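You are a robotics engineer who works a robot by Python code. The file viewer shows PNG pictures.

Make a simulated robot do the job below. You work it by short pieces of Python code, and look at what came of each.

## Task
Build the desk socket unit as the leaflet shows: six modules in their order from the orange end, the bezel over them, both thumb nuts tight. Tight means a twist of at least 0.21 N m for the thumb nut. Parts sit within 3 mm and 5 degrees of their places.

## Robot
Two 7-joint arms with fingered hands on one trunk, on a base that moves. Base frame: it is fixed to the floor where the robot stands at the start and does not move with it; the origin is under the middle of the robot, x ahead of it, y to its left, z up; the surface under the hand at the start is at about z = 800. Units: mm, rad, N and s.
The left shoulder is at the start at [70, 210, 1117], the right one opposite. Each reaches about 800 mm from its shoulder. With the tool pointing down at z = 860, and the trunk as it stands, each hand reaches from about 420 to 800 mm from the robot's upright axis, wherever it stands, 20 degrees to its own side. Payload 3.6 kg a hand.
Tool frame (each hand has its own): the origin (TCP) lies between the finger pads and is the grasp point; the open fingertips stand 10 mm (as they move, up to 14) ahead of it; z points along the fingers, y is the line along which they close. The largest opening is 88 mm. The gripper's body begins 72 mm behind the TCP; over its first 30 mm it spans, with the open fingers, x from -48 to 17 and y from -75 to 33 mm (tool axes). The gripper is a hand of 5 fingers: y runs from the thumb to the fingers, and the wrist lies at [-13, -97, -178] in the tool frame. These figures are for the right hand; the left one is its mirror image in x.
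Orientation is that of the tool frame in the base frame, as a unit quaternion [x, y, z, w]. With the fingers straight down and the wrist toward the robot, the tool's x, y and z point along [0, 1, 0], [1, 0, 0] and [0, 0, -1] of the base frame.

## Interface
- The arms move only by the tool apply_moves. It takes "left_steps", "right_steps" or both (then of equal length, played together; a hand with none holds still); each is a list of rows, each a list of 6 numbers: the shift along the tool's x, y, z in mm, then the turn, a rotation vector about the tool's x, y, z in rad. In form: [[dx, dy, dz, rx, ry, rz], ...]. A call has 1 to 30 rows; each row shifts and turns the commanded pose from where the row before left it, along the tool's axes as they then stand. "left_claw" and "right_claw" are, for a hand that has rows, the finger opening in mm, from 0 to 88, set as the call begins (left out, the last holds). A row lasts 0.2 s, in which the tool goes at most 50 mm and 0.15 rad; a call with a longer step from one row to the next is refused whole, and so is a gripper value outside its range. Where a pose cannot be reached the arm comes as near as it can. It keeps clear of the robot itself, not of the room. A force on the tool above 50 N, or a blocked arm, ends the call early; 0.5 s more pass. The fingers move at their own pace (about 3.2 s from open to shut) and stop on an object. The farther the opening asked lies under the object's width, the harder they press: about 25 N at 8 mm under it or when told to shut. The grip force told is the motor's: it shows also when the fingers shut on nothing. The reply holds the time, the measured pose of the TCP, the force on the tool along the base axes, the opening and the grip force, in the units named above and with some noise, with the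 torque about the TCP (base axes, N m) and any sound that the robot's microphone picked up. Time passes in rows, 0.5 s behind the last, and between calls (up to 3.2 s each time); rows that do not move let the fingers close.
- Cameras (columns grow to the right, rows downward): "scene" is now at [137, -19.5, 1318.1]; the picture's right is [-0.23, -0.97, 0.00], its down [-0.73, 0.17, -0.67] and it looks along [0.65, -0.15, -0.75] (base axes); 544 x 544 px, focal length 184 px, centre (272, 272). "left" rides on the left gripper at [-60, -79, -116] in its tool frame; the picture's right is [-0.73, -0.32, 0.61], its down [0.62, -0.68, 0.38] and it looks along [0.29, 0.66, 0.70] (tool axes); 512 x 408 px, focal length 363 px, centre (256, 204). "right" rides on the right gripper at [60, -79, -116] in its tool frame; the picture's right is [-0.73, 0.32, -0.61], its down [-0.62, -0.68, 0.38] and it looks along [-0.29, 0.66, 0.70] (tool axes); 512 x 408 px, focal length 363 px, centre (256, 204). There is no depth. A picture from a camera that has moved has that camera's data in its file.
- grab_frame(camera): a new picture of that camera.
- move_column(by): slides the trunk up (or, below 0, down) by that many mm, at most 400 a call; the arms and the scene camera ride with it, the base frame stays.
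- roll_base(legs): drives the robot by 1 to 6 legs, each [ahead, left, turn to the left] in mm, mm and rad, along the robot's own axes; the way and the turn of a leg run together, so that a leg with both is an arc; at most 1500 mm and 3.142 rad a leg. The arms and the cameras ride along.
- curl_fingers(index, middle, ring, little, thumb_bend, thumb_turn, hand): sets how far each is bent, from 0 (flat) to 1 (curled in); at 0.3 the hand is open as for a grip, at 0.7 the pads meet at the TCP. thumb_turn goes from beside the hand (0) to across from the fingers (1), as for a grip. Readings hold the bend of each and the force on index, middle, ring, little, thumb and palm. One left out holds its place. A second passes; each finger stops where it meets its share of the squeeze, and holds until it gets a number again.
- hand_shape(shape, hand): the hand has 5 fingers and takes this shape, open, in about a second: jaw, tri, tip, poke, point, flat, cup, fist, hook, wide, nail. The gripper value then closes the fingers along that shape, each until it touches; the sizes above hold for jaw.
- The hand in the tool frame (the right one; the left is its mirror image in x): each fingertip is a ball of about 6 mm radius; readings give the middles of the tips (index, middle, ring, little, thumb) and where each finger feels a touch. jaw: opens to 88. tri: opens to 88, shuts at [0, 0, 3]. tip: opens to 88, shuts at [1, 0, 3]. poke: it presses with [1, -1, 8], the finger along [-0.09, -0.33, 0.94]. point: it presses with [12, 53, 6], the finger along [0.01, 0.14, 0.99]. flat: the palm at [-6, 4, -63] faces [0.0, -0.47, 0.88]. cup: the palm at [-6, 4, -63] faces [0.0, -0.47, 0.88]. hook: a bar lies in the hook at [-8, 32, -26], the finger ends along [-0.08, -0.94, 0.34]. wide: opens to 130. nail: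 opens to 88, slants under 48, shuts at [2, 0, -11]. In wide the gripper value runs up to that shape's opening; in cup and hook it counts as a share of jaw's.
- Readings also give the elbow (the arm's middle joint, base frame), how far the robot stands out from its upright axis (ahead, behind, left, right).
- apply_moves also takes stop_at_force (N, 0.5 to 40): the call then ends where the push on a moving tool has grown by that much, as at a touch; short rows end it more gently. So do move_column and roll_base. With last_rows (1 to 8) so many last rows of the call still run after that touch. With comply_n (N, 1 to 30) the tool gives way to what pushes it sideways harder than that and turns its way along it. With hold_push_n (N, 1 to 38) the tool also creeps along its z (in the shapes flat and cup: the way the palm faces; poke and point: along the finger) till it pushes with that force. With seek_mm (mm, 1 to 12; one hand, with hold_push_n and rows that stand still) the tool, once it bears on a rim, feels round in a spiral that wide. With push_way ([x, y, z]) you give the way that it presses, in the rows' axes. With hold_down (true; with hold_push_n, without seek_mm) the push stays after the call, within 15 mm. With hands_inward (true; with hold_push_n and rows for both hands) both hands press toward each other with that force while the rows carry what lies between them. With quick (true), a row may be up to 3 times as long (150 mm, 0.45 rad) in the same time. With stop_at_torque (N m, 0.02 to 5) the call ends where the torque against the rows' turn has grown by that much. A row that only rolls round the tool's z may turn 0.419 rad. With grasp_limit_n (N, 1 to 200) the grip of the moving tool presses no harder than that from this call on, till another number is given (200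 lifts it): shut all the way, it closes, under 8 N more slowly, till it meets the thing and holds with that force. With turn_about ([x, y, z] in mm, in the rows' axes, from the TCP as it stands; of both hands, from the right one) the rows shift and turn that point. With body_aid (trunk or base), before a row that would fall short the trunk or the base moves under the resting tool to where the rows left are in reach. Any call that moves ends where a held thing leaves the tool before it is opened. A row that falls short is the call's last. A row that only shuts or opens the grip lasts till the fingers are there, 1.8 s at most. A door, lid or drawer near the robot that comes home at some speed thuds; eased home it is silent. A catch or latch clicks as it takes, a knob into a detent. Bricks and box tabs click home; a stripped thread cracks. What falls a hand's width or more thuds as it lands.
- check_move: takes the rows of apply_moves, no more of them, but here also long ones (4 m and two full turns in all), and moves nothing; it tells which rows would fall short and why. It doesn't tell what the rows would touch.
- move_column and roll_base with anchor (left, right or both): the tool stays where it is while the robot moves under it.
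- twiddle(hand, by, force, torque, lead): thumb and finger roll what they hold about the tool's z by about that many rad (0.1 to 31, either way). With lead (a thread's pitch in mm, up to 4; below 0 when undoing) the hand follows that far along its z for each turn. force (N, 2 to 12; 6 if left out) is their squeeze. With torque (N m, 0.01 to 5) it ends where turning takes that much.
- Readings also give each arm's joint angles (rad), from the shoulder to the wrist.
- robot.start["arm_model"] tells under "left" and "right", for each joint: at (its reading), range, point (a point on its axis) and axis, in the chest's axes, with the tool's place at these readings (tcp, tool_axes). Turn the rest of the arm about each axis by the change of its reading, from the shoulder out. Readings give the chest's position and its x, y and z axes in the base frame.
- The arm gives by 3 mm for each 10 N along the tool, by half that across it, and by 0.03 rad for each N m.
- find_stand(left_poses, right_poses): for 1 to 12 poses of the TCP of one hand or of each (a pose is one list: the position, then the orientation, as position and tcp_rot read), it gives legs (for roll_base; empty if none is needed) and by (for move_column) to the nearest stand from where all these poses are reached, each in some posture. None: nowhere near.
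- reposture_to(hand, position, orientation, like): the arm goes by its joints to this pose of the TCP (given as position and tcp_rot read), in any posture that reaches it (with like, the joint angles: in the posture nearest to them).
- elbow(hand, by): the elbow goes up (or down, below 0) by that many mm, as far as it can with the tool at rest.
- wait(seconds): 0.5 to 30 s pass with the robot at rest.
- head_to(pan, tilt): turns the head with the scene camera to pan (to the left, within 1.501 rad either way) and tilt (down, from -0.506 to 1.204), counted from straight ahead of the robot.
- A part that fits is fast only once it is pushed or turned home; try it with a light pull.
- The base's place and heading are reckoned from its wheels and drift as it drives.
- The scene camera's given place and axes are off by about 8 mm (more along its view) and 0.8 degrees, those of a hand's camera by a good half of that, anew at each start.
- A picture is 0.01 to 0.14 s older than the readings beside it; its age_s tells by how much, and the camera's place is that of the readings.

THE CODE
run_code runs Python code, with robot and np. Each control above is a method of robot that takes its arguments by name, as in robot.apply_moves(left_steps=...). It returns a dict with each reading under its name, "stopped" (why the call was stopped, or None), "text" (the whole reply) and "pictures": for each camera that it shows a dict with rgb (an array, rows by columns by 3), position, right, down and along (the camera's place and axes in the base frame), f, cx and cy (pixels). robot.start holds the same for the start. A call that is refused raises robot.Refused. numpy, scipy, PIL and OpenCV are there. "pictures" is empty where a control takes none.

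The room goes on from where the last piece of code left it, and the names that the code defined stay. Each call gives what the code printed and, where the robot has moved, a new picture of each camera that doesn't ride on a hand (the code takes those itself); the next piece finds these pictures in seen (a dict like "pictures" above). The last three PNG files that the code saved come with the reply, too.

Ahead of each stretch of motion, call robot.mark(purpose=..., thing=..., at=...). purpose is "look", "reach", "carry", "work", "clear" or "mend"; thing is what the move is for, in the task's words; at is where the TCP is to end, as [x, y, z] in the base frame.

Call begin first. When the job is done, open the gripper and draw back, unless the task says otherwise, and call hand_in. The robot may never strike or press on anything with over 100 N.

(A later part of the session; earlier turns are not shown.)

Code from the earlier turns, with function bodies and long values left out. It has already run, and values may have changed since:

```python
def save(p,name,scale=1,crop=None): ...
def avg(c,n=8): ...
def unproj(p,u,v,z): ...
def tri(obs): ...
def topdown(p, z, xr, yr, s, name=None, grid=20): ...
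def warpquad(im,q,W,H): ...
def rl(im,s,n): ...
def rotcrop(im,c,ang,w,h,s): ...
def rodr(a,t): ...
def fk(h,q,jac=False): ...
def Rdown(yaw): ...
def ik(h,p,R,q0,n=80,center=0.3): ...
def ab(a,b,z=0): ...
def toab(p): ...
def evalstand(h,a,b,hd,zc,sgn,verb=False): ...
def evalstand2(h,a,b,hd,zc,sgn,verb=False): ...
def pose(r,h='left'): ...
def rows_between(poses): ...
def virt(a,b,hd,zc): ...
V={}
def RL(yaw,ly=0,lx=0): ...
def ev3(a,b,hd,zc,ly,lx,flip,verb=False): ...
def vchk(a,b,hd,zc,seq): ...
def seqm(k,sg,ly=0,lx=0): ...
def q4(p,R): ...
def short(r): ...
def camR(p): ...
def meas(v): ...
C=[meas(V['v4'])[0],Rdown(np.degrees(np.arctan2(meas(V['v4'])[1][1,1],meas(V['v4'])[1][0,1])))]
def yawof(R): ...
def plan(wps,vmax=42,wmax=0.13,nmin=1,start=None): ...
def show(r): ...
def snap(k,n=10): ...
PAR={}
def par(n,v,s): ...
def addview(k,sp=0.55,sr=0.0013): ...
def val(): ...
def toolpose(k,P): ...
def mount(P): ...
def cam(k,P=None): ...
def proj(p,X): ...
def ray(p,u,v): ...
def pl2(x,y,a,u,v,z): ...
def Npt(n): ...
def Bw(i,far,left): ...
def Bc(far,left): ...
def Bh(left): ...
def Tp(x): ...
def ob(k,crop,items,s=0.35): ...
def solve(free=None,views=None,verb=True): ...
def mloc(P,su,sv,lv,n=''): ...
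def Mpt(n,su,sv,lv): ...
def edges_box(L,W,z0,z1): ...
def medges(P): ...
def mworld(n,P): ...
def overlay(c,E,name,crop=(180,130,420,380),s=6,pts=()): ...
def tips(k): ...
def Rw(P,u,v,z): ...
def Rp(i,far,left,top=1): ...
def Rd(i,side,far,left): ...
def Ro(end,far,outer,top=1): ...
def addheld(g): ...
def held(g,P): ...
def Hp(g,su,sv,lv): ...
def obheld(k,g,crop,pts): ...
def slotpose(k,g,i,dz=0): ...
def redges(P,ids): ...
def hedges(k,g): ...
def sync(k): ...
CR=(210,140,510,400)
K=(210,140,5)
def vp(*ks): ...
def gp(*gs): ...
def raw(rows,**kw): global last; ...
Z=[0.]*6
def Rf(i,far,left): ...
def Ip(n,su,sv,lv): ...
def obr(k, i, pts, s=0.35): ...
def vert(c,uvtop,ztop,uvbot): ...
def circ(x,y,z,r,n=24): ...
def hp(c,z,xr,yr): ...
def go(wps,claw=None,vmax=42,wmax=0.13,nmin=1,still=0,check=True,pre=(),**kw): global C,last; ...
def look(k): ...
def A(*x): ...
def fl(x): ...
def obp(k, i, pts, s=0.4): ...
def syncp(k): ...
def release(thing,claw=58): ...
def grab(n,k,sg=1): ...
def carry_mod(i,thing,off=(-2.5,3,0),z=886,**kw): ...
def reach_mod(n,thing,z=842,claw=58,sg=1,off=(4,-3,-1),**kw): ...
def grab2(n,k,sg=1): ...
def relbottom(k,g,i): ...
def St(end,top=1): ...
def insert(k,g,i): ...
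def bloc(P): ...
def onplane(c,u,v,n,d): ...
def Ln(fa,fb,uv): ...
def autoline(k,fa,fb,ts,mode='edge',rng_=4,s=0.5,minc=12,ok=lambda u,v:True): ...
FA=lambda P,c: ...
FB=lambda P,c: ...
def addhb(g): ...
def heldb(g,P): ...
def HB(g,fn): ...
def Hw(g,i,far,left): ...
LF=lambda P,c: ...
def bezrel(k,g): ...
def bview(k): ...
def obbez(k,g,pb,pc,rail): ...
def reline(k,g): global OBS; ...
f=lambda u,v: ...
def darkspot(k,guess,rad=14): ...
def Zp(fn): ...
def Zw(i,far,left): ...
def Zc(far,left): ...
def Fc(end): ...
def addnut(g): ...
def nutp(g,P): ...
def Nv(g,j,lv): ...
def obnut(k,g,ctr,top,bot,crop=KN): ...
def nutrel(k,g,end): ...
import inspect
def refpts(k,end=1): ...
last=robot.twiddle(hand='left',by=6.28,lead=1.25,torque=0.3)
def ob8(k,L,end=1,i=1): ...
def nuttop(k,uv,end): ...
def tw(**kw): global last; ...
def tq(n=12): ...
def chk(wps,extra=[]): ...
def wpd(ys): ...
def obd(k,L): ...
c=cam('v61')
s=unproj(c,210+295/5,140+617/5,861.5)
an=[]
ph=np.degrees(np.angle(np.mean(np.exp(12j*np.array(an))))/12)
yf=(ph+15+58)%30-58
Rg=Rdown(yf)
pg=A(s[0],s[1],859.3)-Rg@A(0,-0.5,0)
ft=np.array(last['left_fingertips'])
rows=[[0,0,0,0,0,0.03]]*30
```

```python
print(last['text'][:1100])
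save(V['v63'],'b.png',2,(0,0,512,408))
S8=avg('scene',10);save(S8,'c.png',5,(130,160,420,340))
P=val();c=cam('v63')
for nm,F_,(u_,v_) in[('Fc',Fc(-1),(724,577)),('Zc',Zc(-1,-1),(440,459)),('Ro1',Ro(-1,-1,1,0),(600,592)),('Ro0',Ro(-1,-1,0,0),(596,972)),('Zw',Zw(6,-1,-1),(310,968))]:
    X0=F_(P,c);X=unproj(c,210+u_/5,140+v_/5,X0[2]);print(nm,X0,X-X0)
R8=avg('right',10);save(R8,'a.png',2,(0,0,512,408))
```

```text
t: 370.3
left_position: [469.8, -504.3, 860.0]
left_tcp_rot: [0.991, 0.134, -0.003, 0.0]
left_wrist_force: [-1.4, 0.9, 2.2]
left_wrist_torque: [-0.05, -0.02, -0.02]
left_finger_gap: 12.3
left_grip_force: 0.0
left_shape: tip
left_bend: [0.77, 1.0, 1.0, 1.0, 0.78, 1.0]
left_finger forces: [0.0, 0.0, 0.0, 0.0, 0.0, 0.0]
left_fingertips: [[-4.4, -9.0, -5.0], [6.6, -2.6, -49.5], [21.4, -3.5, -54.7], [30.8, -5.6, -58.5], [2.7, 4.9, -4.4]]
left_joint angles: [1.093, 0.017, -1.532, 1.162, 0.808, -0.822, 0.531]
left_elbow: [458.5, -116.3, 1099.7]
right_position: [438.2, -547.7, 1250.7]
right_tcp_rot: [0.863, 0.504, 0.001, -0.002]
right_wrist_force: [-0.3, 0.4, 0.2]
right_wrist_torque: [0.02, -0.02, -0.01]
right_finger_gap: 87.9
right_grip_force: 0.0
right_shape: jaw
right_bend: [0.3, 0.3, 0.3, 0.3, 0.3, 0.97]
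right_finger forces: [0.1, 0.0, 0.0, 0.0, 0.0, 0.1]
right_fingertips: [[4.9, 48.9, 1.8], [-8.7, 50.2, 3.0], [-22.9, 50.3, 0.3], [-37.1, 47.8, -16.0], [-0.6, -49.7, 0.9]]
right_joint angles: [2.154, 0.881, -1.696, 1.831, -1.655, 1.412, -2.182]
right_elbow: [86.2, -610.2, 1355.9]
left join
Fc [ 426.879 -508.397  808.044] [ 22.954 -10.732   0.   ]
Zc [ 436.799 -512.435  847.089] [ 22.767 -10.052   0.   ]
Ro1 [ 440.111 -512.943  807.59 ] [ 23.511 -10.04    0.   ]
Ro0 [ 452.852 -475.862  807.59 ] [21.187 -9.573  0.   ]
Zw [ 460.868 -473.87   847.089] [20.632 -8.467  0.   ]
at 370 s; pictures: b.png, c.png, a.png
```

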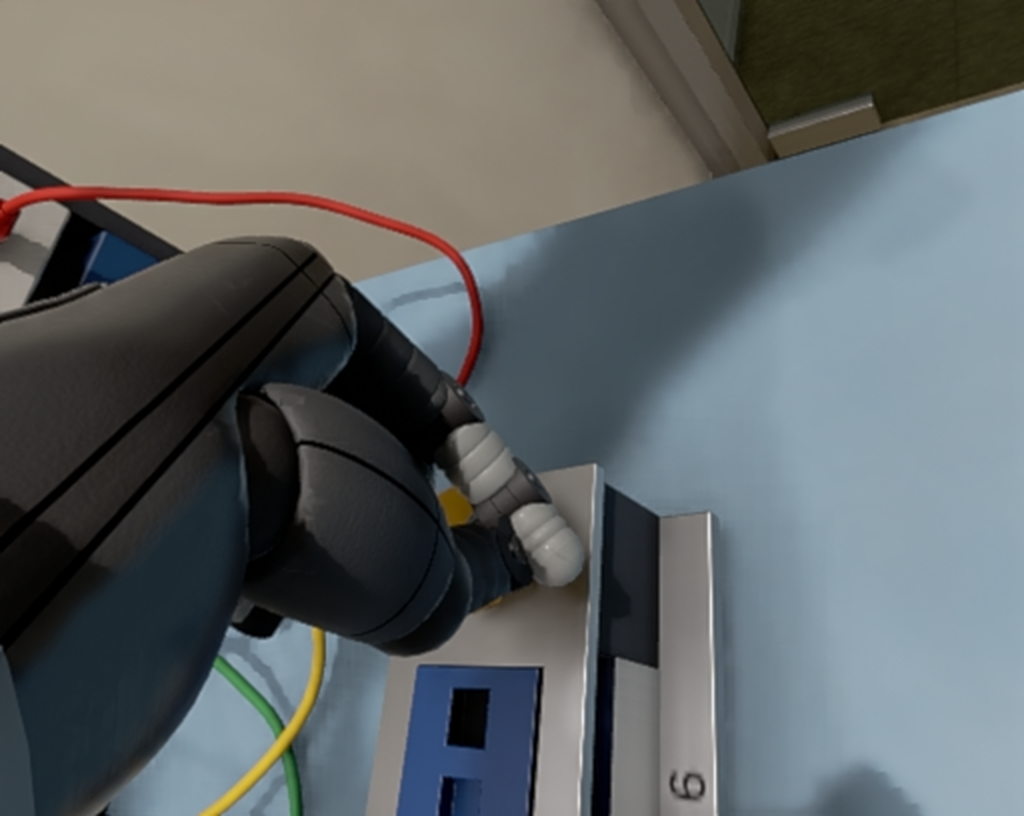

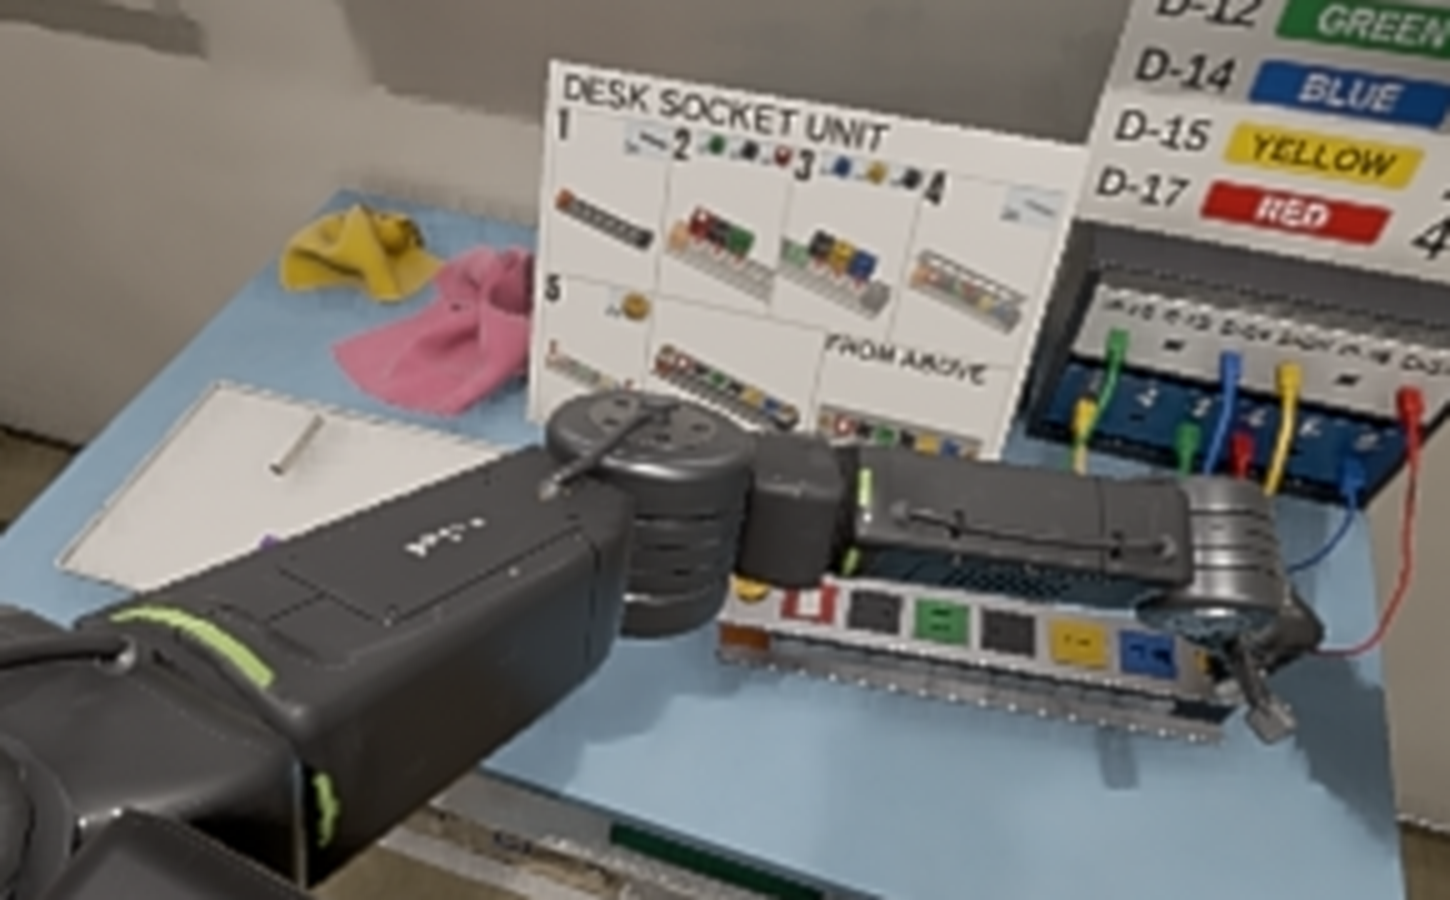

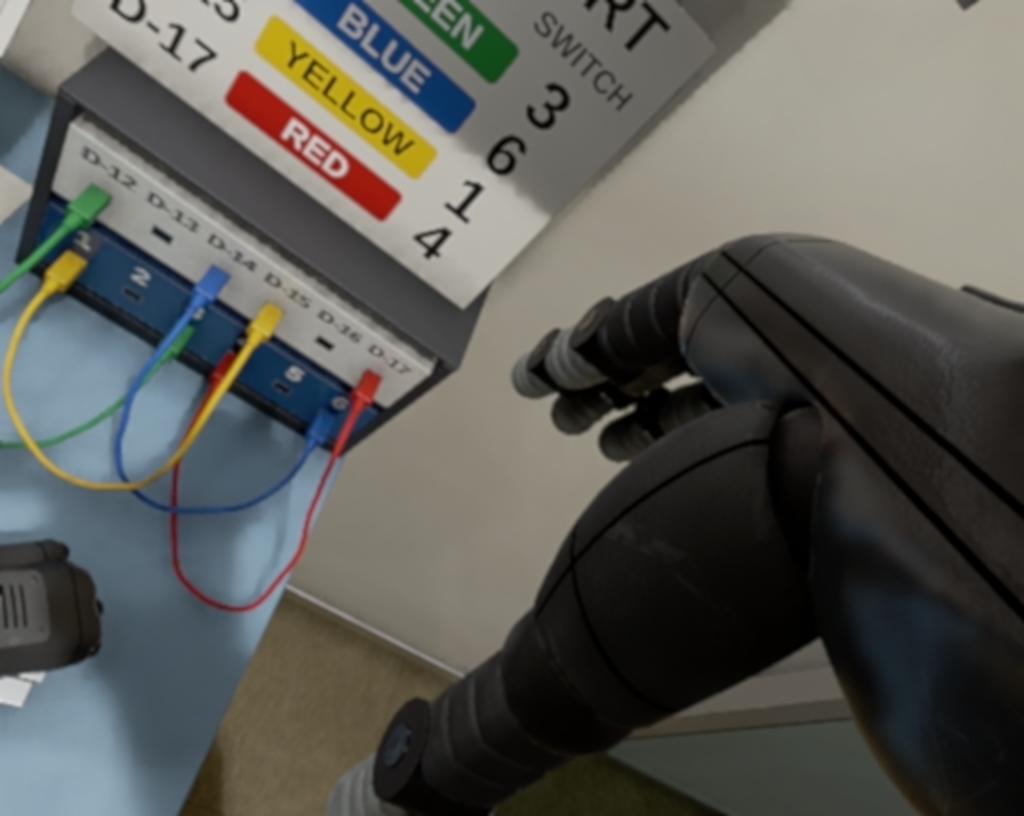

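```python
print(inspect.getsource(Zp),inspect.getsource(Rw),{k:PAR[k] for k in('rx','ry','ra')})
RAIL0={k:list(PAR[k]) for k in('rx','ry','ra')}
ob('v63',K,[(Fc(-1),724,577),(Zc(-1,-1),440,459),(Ro(-1,-1,1,0),600,592),(Ro(-1,-1,0,0),596,972),(Zw(6,-1,-1),310,968)],0.5)
for k_,d_ in(('rx',11),('ry',-4),('ra',3.8)):PAR[k_][0]+=d_;PAR[k_][1]=PAR[k_][0];PAR[k_][2]=10.
solve(['rx','ry','ra']+vp('v63'),['v63'],verb=2)
P=val();sd=Rw(P,0,-P['sv'],861.5);print(sd,Rw(P,0,P['sv'],861.5))
sync('v63')
robot.mark(purpose='mend',thing='second thumb nut',at=[float(sd[0]),float(sd[1]),859.0])
go([(C[0]+[0,0,14],C[1]),(A(sd[0],sd[1],884),Rdown(-55))],claw=50,vmax=14,wmax=0.1)
last=robot.hand_shape(shape='tri',hand='left');print(last['left_fingertips'],last['left_finger_gap'],last['left_finger forces'])
look('v64');overlay(cam('v64'),[],'a.png',CR,5,refpts('v64',-1));save(V['v64'],'b.png',2,(0,0,512,408))
```

```text
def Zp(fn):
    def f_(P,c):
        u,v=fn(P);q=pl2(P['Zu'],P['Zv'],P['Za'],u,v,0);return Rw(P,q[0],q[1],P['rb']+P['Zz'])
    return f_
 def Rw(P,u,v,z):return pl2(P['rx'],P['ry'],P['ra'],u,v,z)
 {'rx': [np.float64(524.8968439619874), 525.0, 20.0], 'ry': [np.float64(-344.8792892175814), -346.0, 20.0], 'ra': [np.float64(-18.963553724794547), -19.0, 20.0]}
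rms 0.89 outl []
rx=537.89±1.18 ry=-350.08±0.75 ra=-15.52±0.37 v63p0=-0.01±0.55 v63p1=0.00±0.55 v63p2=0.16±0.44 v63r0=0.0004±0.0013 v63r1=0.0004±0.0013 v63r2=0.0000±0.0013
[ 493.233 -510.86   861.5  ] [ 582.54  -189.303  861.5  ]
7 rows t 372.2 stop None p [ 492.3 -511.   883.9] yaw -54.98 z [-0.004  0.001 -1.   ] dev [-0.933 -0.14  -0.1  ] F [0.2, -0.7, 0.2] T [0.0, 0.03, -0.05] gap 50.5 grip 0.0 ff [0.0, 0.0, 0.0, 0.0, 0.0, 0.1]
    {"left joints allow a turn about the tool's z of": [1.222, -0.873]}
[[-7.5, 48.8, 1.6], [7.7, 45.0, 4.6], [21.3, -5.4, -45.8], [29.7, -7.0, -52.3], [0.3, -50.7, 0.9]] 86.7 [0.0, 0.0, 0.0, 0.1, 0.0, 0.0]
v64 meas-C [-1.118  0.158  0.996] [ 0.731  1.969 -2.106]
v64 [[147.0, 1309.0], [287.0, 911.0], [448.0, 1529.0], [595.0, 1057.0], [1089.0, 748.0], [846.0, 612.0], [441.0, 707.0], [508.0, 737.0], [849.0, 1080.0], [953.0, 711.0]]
at 373 s; pictures: scene, a.png, b.png
```

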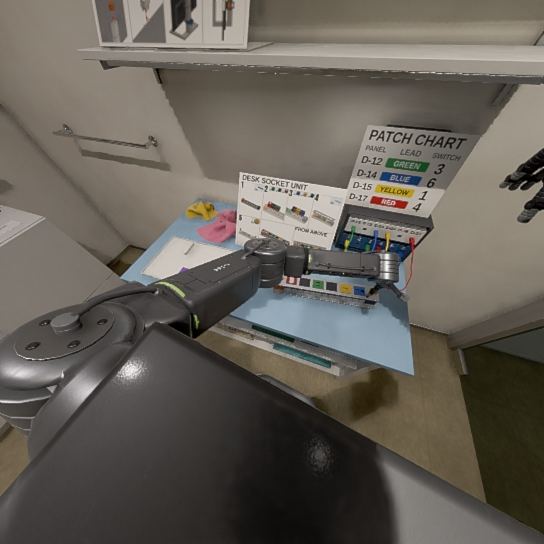

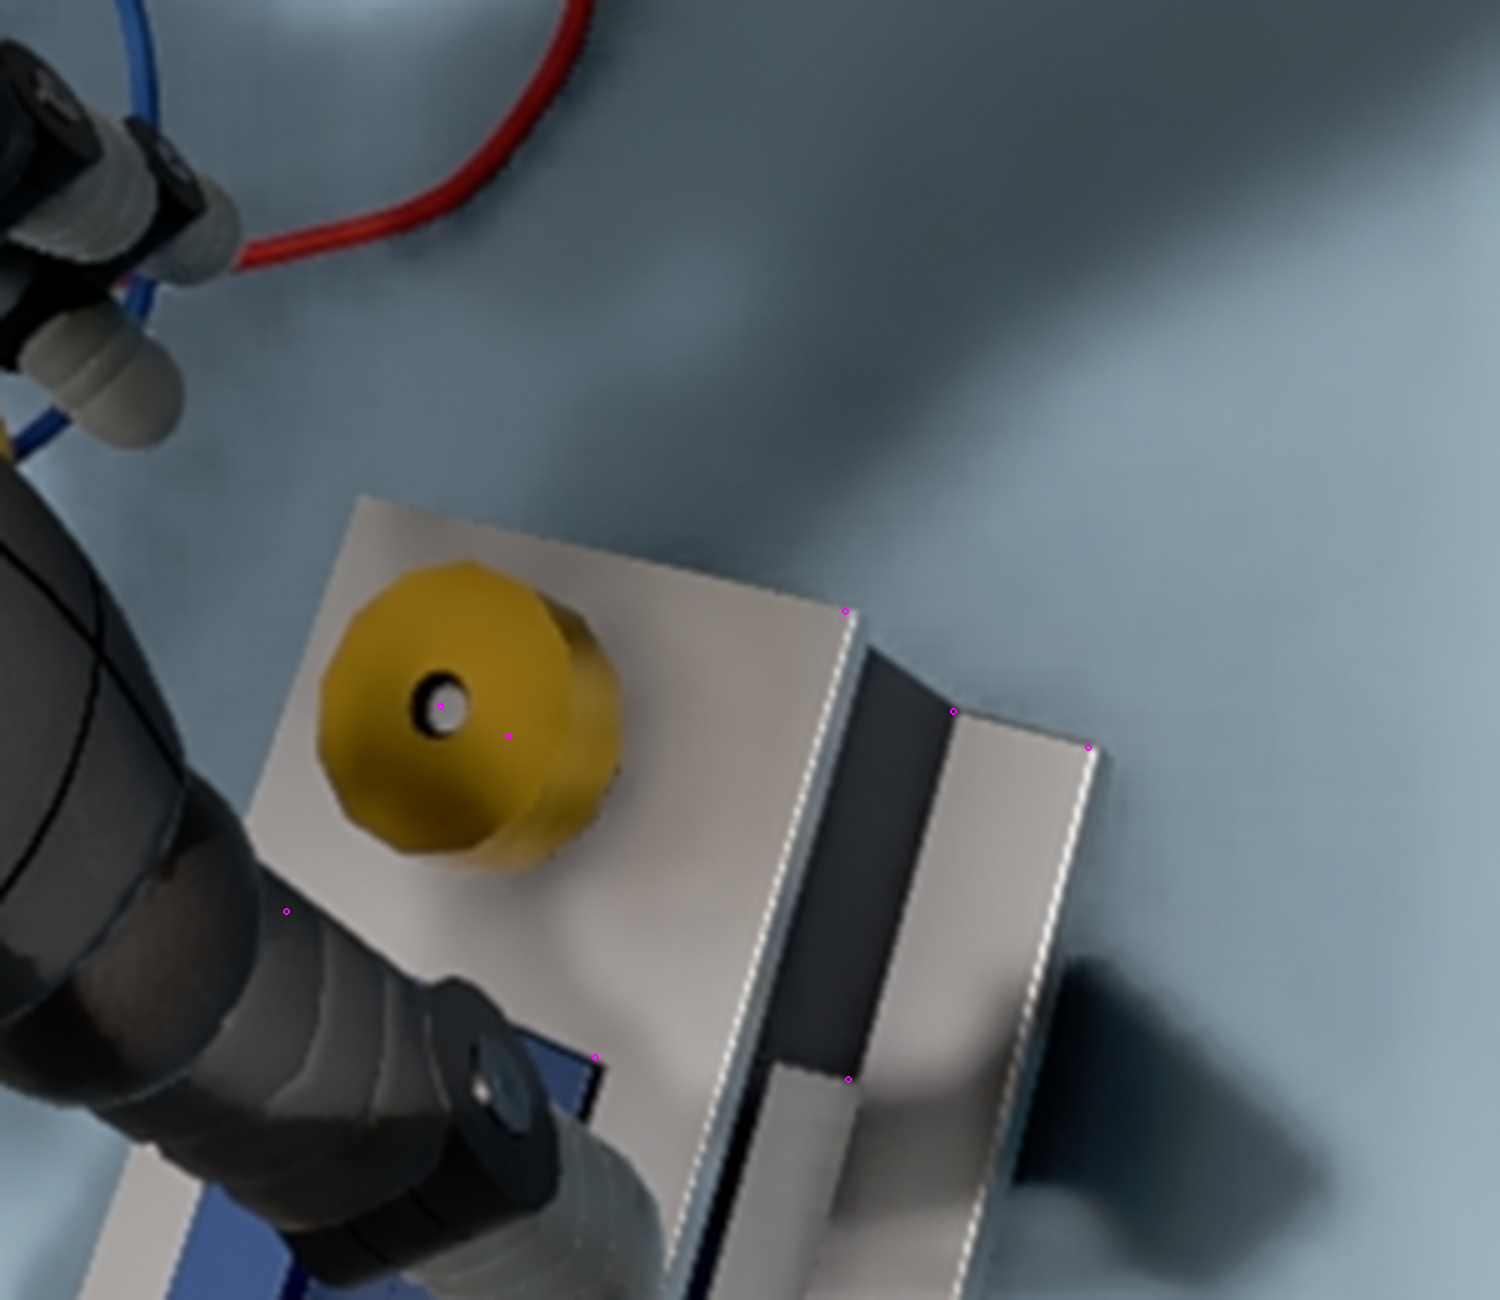

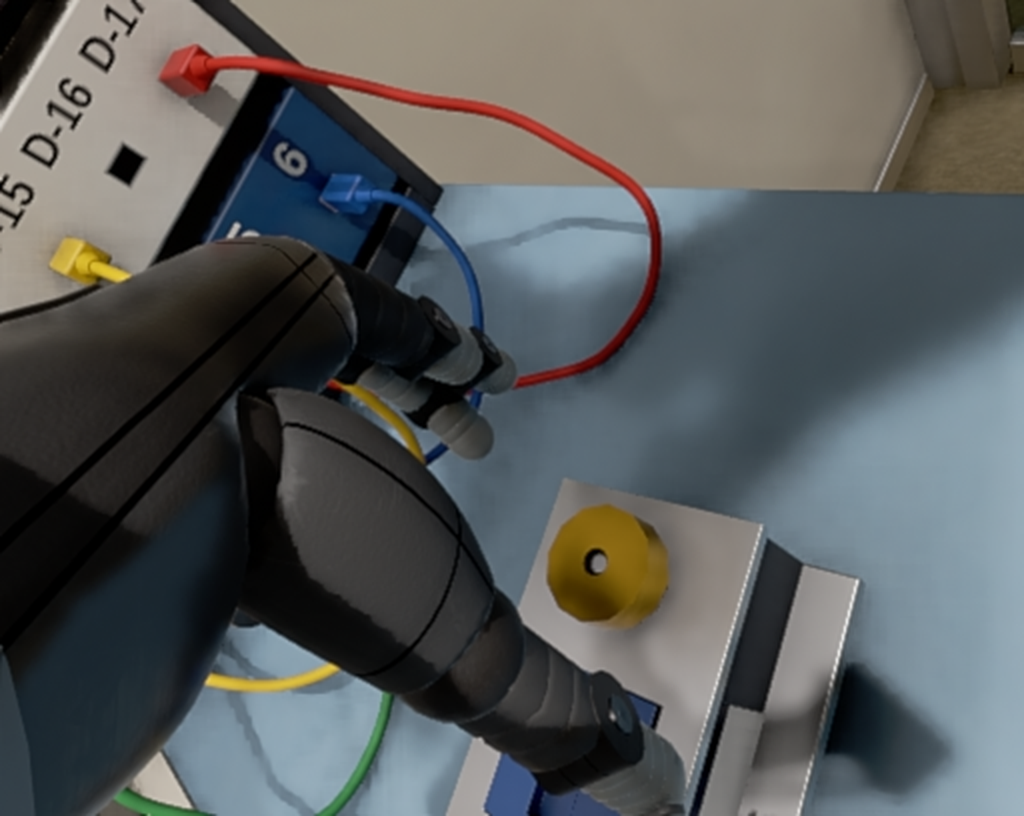

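```python
obd('v64',[None,(606,1064),(856,610),(360,493),(1097,746),(858,1082),(958,708)])
solve(['rx','ry','ra']+vp('v63','v64'),['v63','v64'])
nuttop('v64',A(210+440/5,140+705/5),-1)
c=cam('v64');s=unproj(c,210+440/5,140+705/5,861.4);an=[]
for u_,v_ in[(472,560),(537,588),(573,655),(468,852),(400,853),(343,821),(317,757),(322,683),(355,615),(410,572)]:
    X=unproj(c,210+u_/5,140+v_/5,861.4)-s;an.append(np.arctan2(X[1],X[0]));print(round(np.degrees(an[-1])%30,1),np.hypot(*X[:2]).round(2),end='; ')
ph=np.degrees(np.angle(np.mean(np.exp(12j*np.array(an))))/12);yf=(ph+15+70)%30-70;print('flat yaw',yf,s)
sync('v64');Rg=Rdown(yf);pg=A(s[0],s[1],859.0)-Rg@A(0,-1.0,0);print(pg-C[0])
go([(pg+[0,0,12],Rg),(pg,Rg)],claw=40,vmax=6,wmax=0.1,stop_at_force=6)
print(last['left_fingertips'])
look('v65');overlay(cam('v65'),[],'a.png',CR,5,refpts('v65',-1));print(cam('v65')['tp'])
```

```text
rms 1.06 outl []
v64p0=1.12±0.18 v64p1=-0.23±0.14 v64p2=-0.38±0.39 v64r0=0.0007±0.0013 v64r1=-0.0005±0.0013 v64r2=-0.0018±0.0014
rms 0.88 outl []
rx=535.89±0.66 ry=-349.38±0.45 ra=-15.02±0.17
v64 nut top z [861.591] res px [-0.05   0.111] tcp [ 492.632 -510.723  884.573] stud in tool [ 0.13  -0.107 22.983]
22.2 13.95; 19.8 14.16; 18.6 14.1; 19.0 13.8; 19.0 13.75; 19.5 14.36; 20.8 14.19; 21.2 13.96; 20.8 14.01; 21.1 13.88; flat yaw -54.794277040874675 [ 492.738 -510.634  861.4  ]
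[  0.683  -0.728 -25.573]
7 rows t 374.9 stop None p [ 494.5 -511.5  859.1] yaw -54.62 z [ 0.001 -0.004 -1.   ] dev [ 1.185 -0.049  0.1  ] F [-0.1, -0.1, -0.5] T [0.0, 0.01, -0.01] gap 39.5 grip 0.0 ff [0.0, 0.0, 0.0, 0.1, 0.1, 0.0]
    {"left joints allow a turn about the tool's z of": [1.047, -0.698]}
[[-7.3, 26.0, 4.3], [6.2, 25.9, 3.0], [21.3, -5.4, -45.8], [30.7, -6.7, -52.2], [-0.1, -27.5, 3.7]]
v65 meas-C [ 0.488 -0.293  0.425] [-4.561 -3.298  3.068]
v65 [[-23.0, 1331.0], [142.0, 885.0], [288.0, 1589.0], [466.0, 1047.0], [1039.0, 703.0], [753.0, 540.0], [299.0, 650.0], [384.0, 688.0], [770.0, 1077.0], [891.0, 665.0]]
[ 493.803 -511.743  859.425]
at 375 s; pictures: scene, a.png
```

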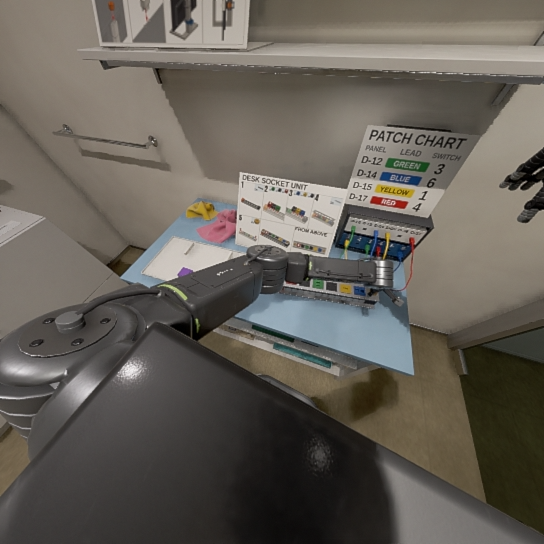

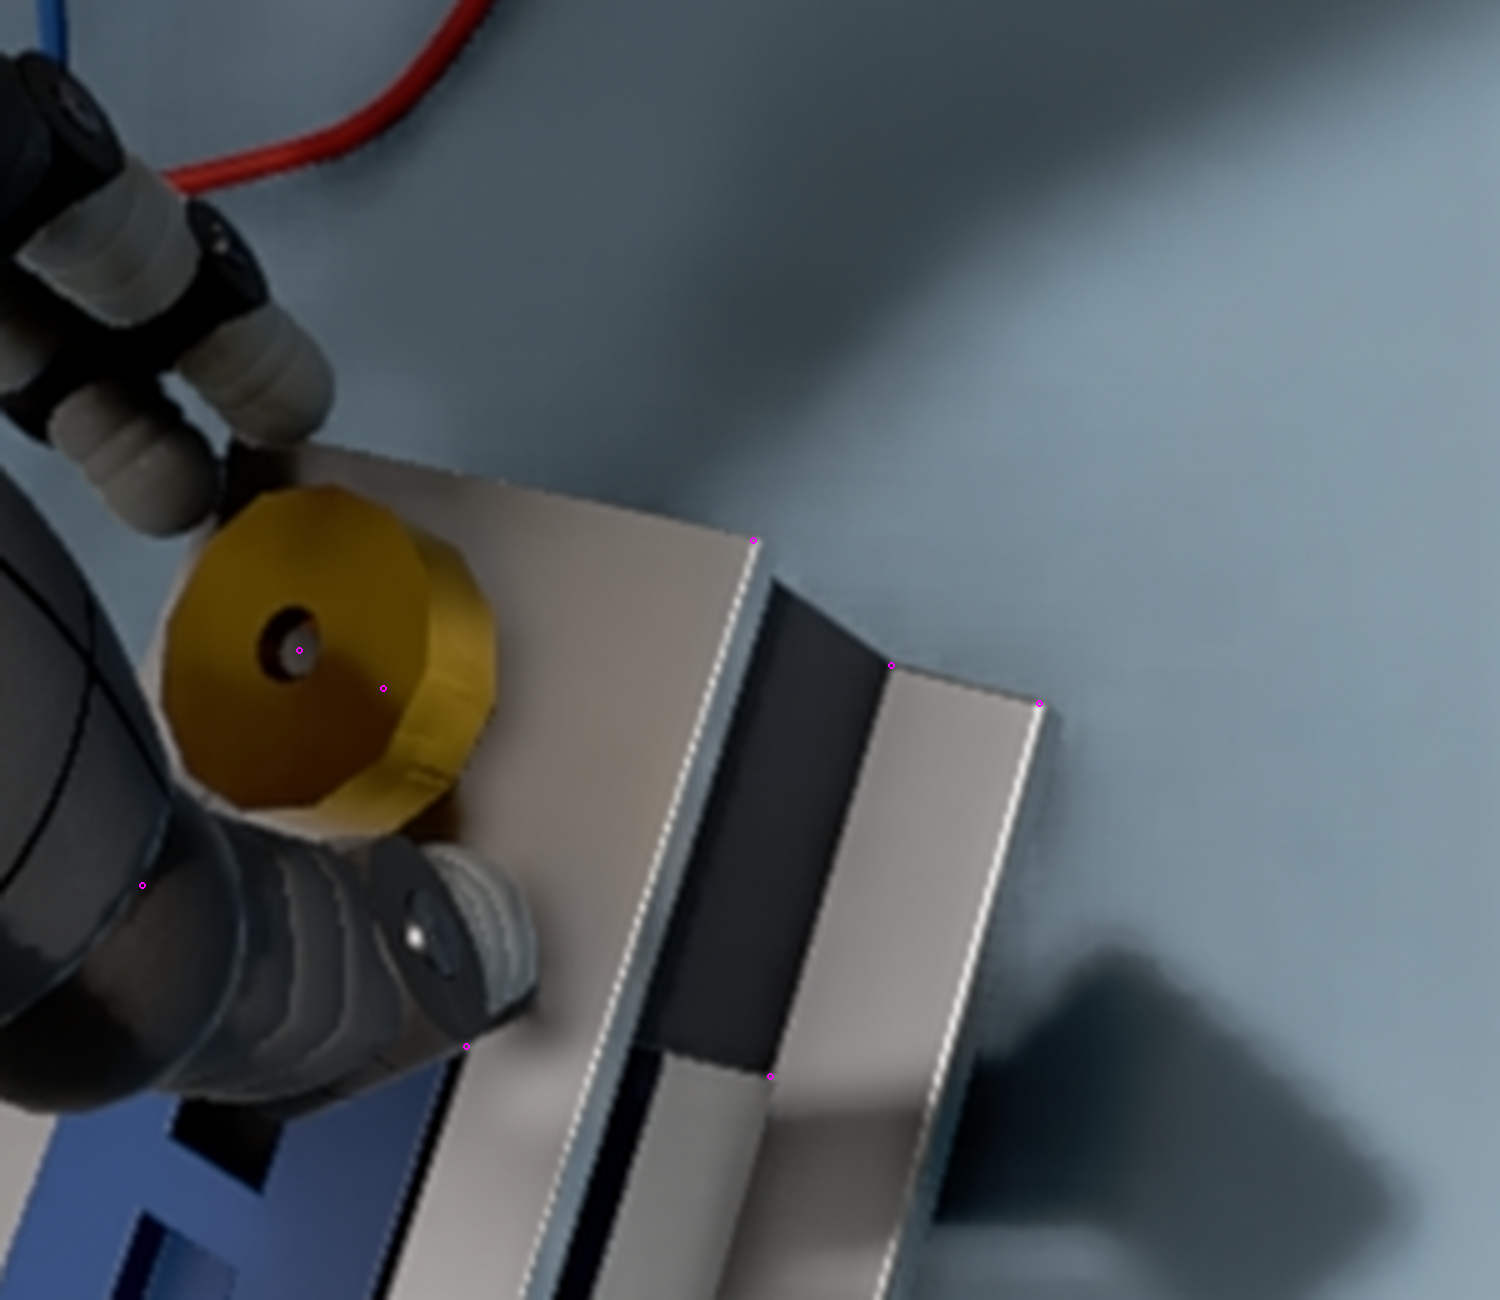

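```python
raw([Z,Z,Z],left_claw=8)
print(last['left_fingertips'])
look('v66');overlay(cam('v66'),[],'a.png',CR,5,refpts('v66',-1));print(cam('v66')['tp'])
```

```text
t 376.5 stop None p [ 494.6 -510.3  859.7] yaw -54.62 z [ 0.001 -0.004 -1.   ] dev [1.285 1.151 0.7  ] F [-1.6, 3.2, -0.6] T [0.0, -0.03, 0.03] gap 17.8 grip 25.1 ff [12.2, 12.4, 0.0, 0.1, 24.3, 0.0]
    {'left_mean force': [-1.27, 1.84, 0.06], 'left_touch': [[-5.7, 11.9, 2.6], [4.7, 12.6, 2.6], None, None, [-0.1, -14.5, 2.7]], 'right_mean force': [0.06, 0.17, -0.03], "left joints allow a turn about the tool's z of": [1.047, -0.698]}
[[-6.3, 15.5, 3.2], [6.0, 14.4, 2.0], [21.1, -5.7, -52.0], [29.8, -5.6, -57.6], [0.5, -16.9, 1.6]]
v66 meas-C [ 0.877  1.083 -0.29 ] [-4.244 -3.068  3.215]
v66 [[-23.0, 1314.0], [143.0, 869.0], [289.0, 1570.0], [468.0, 1028.0], [1041.0, 686.0], [755.0, 520.0], [300.0, 632.0], [385.0, 671.0], [772.0, 1060.0], [893.0, 649.0]]
[ 494.191 -510.368  858.71 ]
at 377 s; pictures: scene, a.png
```

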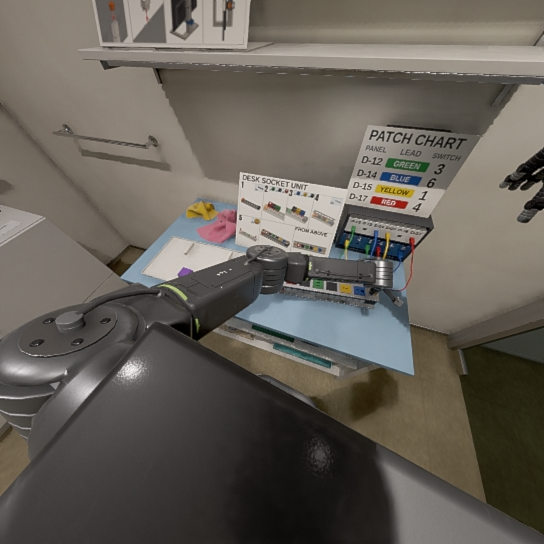

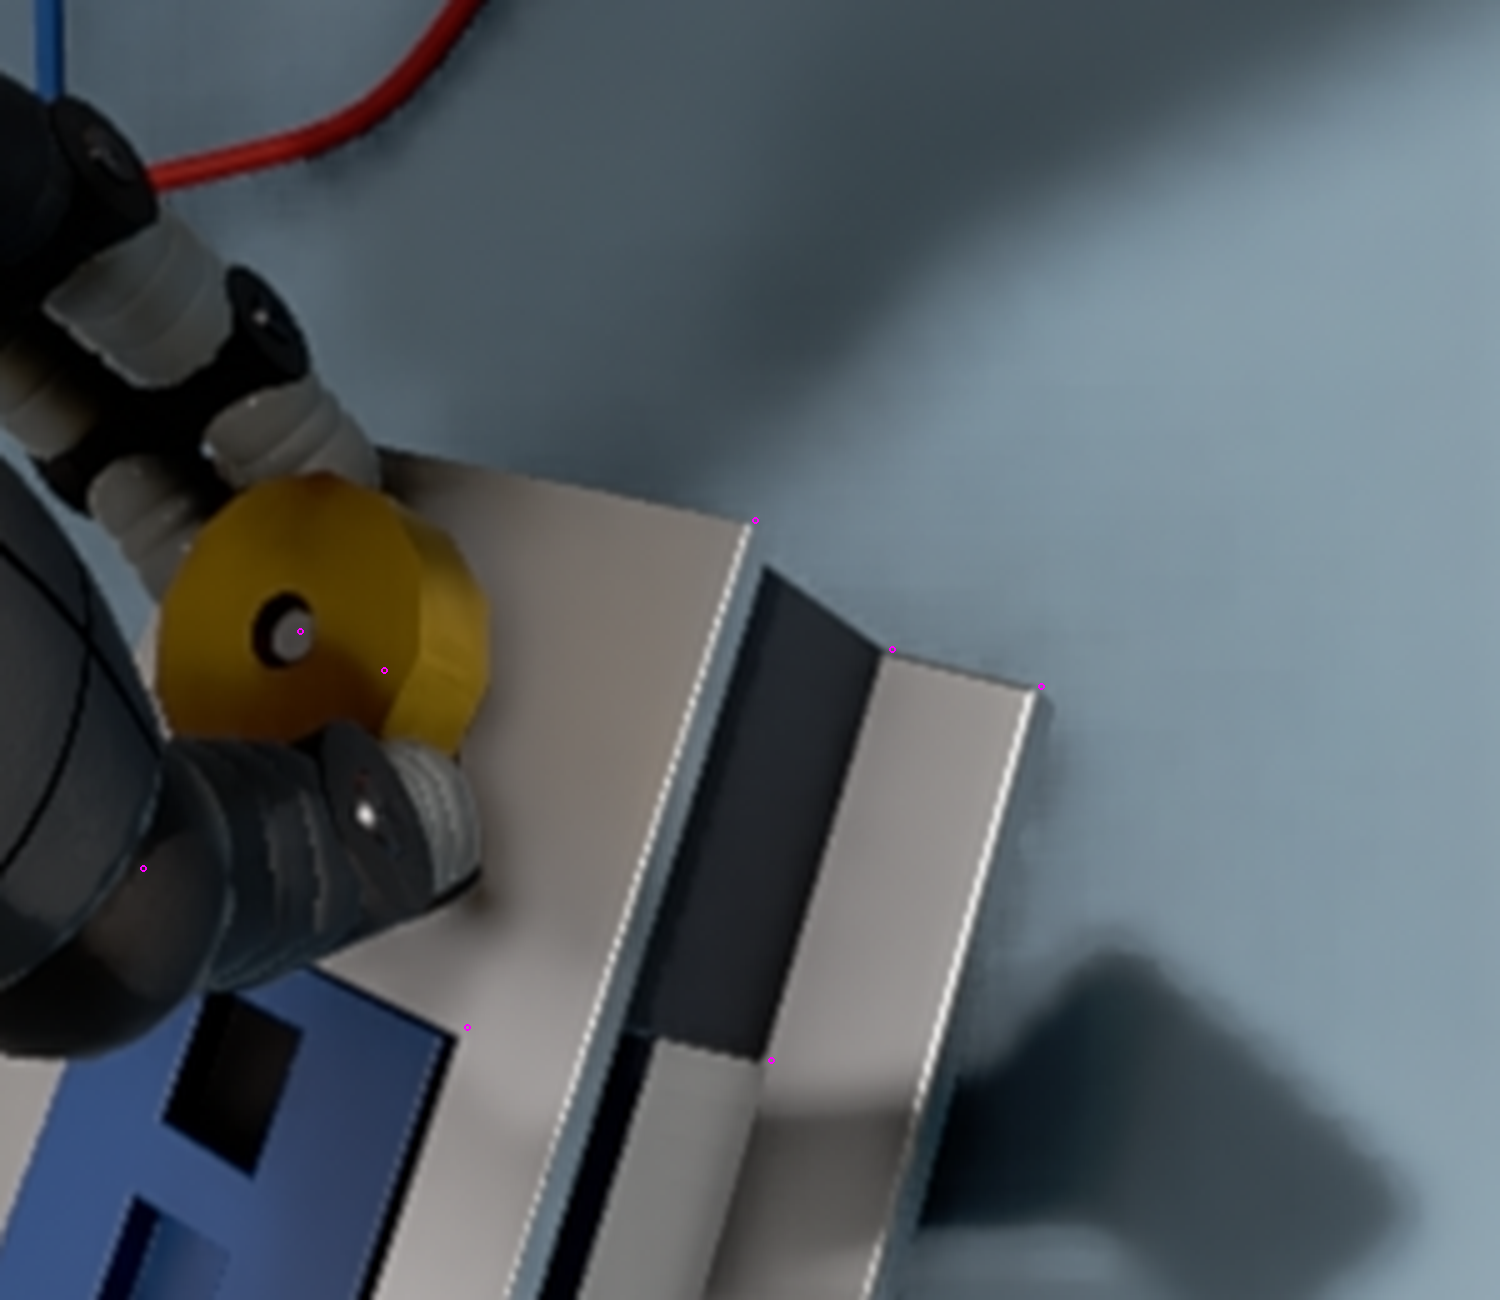

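```python
robot.mark(purpose='work',thing='second thumb nut',at=[494.2,-510.4,859.0])
raw([[0,0,0,0,0,0.01]]*30,stop_at_torque=0.25,turn_about=[-0.3,-0.6,0])
look('v67');overlay(cam('v67'),[],'a.png',CR,5,refpts('v67',-1));print(cam('v67')['tp'])
```

```text
t 383.0 stop stopped in row 23 (left hand): the torque grew by the amount asked; the commanded pose is now the measured one p [ 494.1 -510.5  859.8] yaw -66.10 z [ 0.003 -0.004 -1.   ] dev [0.785 0.951 0.8  ] F [-0.8, 4.0, -0.1] T [0.01, 0.0, 0.28] gap 17.0 grip 25.6 ff [11.2, 12.6, 0.0, 0.1, 25.9, 0.0]
    {'left_touch': [[-6.2, 12.3, 3.0], [7.1, 11.1, 2.8], None, None, [0.1, -13.7, 2.2]], "left joints allow a turn about the tool's z of": [0.873, -0.873], 'stopped in row 23 (left hand)': 'the torque grew by the amount asked; the commanded pose is now the measured one'}
v67 meas-C [0.115 1.179 0.446] [  -3.966   -3.667 -198.062]
v67 [[64.0, 1419.0], [168.0, 921.0], [442.0, 1592.0], [528.0, 992.0], [1004.0, 594.0], [717.0, 448.0], [298.0, 631.0], [382.0, 670.0], [819.0, 1011.0], [857.0, 591.0]]
[ 493.429 -510.271  859.446]
at 383 s; pictures: scene, a.png
```

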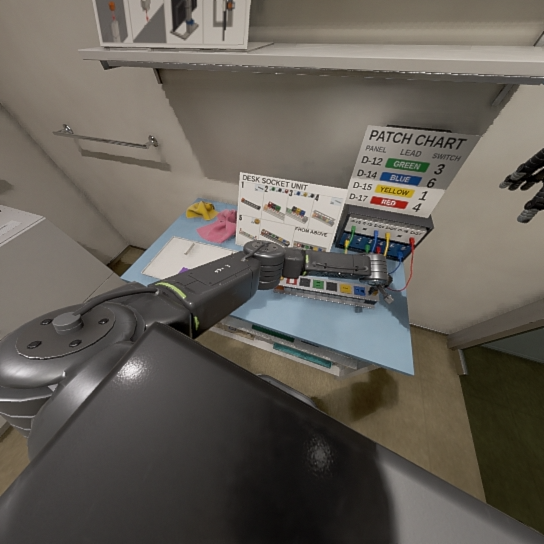

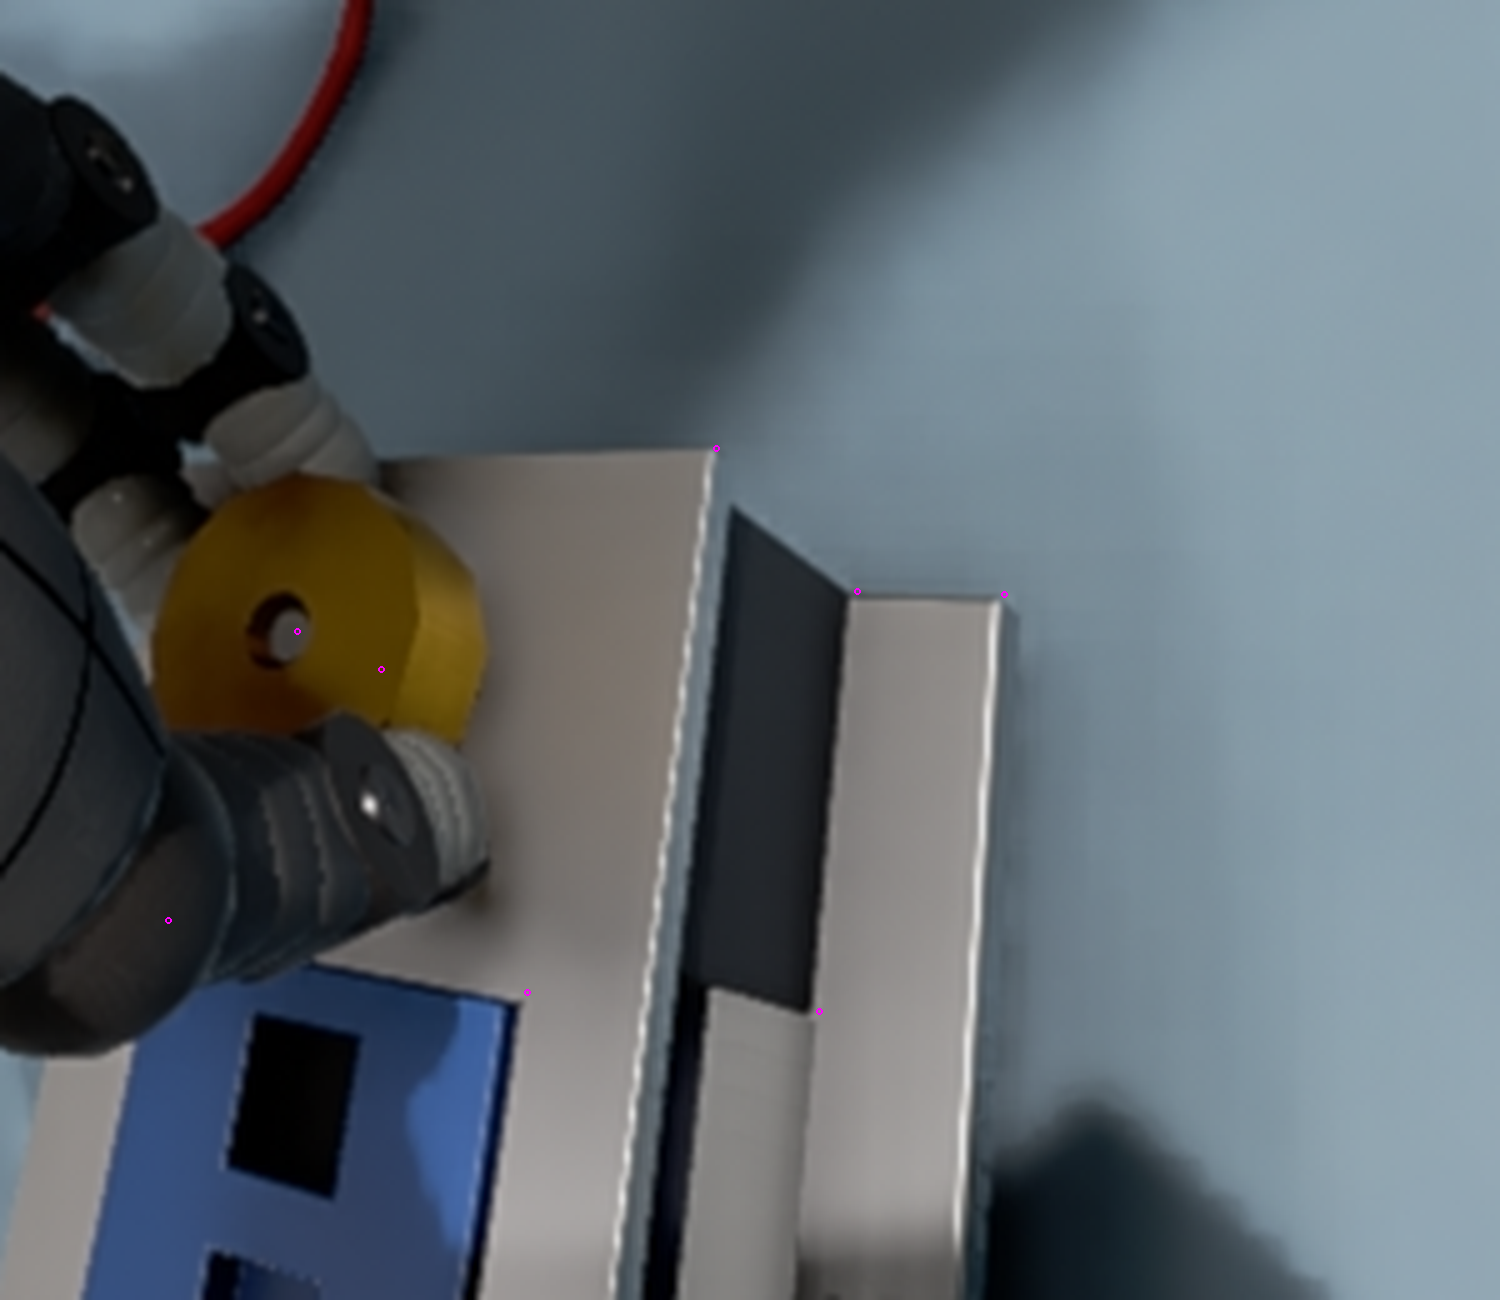

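```python
sync('v67')
pe=A(480,-60,1000)
robot.mark(purpose='clear',thing='second thumb nut',at=[float(x) for x in pe])
wps=[(C[0]+[0,0,28],C[1]),(A(490,-440,950),C[1]),(pe,C[1])]
print(robot.check_move(left_steps=rows_between(plan(wps)))['text'][:30])
raw([Z],left_claw=50)
go(wps)
look('v68');save(V['v68'],'a.png',3,(0,0,512,408))
S9=avg('scene',12);save(S9,'b.png',5,(130,160,420,340));save(S9,'c.png',11,(262,235,392,325))
```

```text
left hand would fall short: ro
t 385.2 stop None p [ 494.4 -510.6  859.9] yaw -66.10 z [ 0.003 -0.004 -1.   ] dev [ 0.971 -0.329  0.454] F [0.3, 0.2, -0.5] T [-0.02, 0.03, 0.01] gap 49.3 grip 0.0 ff [0.0, 0.1, 0.0, 0.0, 0.1, 0.1]
    {'left_mean force': [-0.8, 0.58, 0.03], 'right_mean force': [0.23, -0.2, -0.35], "left joints allow a turn about the tool's z of": [0.873, -0.873]}
Traceback (most recent call last):
  File "code108", line 7, in <module>
    go(wps)
    ~~^^^^^
  File "code35", line 9, in go
    if 'every row is in reach' not in c['text']: raise RuntimeError(c['text'])
                                                 ^^^^^^^^^^^^^^^^^^^^^^^^^^^^^
RuntimeError: left hand would fall short: row 13, 14 (row 13: joint 4 at its end (1 is at the shoulder); short by 34.0 mm and 0.0 rad; the last pose is in reach with the trunk moved by 50.0 mm; with body_aid the robot looks for a place from which the rows are in reach)
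left fingertips at the last pose, as now bent (base frame): [[488.0, -92.0, 997.0], [501.0, -87.0, 997.0], [499.0, -47.0, 1047.0], [506.0, -42.0, 1052.0], [469.0, -32.0, 998.0]]
at 385 s; pictures: scene
```

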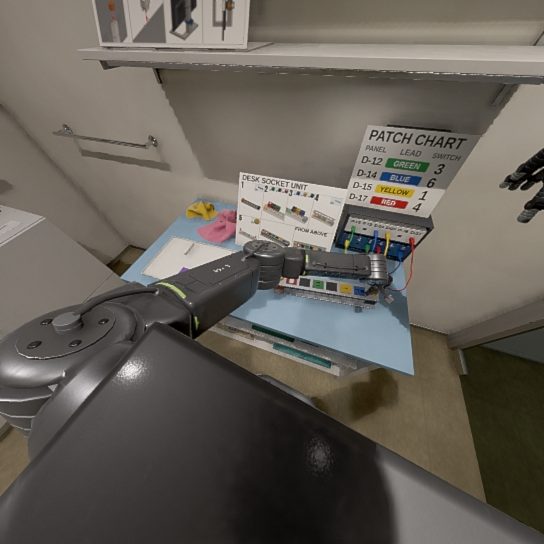

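```python
pe=A(560,-70,975)
wps=[(C[0]+[0,0,28],C[1]),(A(502,-440,940),C[1]),(pe,C[1])]
robot.mark(purpose='clear',thing='second thumb nut',at=[float(x) for x in pe])
go(wps,claw=88)
look('v68');save(V['v68'],'a.png',3,(0,0,512,408))
S9=avg('scene',12);save(S9,'b.png',5,(130,160,420,340));save(S9,'c.png',11,(262,235,392,325))
```

```text
14 rows t 389.2 stop None p [561.8 -70.6 974.6] yaw -66.23 z [ 0.001 -0.004 -1.   ] dev [ 1.8 -0.6 -0.4] F [-0.4, -0.2, -0.3] T [-0.01, -0.03, -0.02] gap 81.4 grip 0.1 ff [0.0, 0.0, 0.1, 0.0, 0.1, 0.0]
    {"left joints allow a turn about the tool's z of": [2.269, -1.047]}
v68 meas-C [ 0.991 -1.161 -0.264] [ 0.06   1.337 -1.672]
at 390 s; pictures: scene, a.png, b.png, c.png
```

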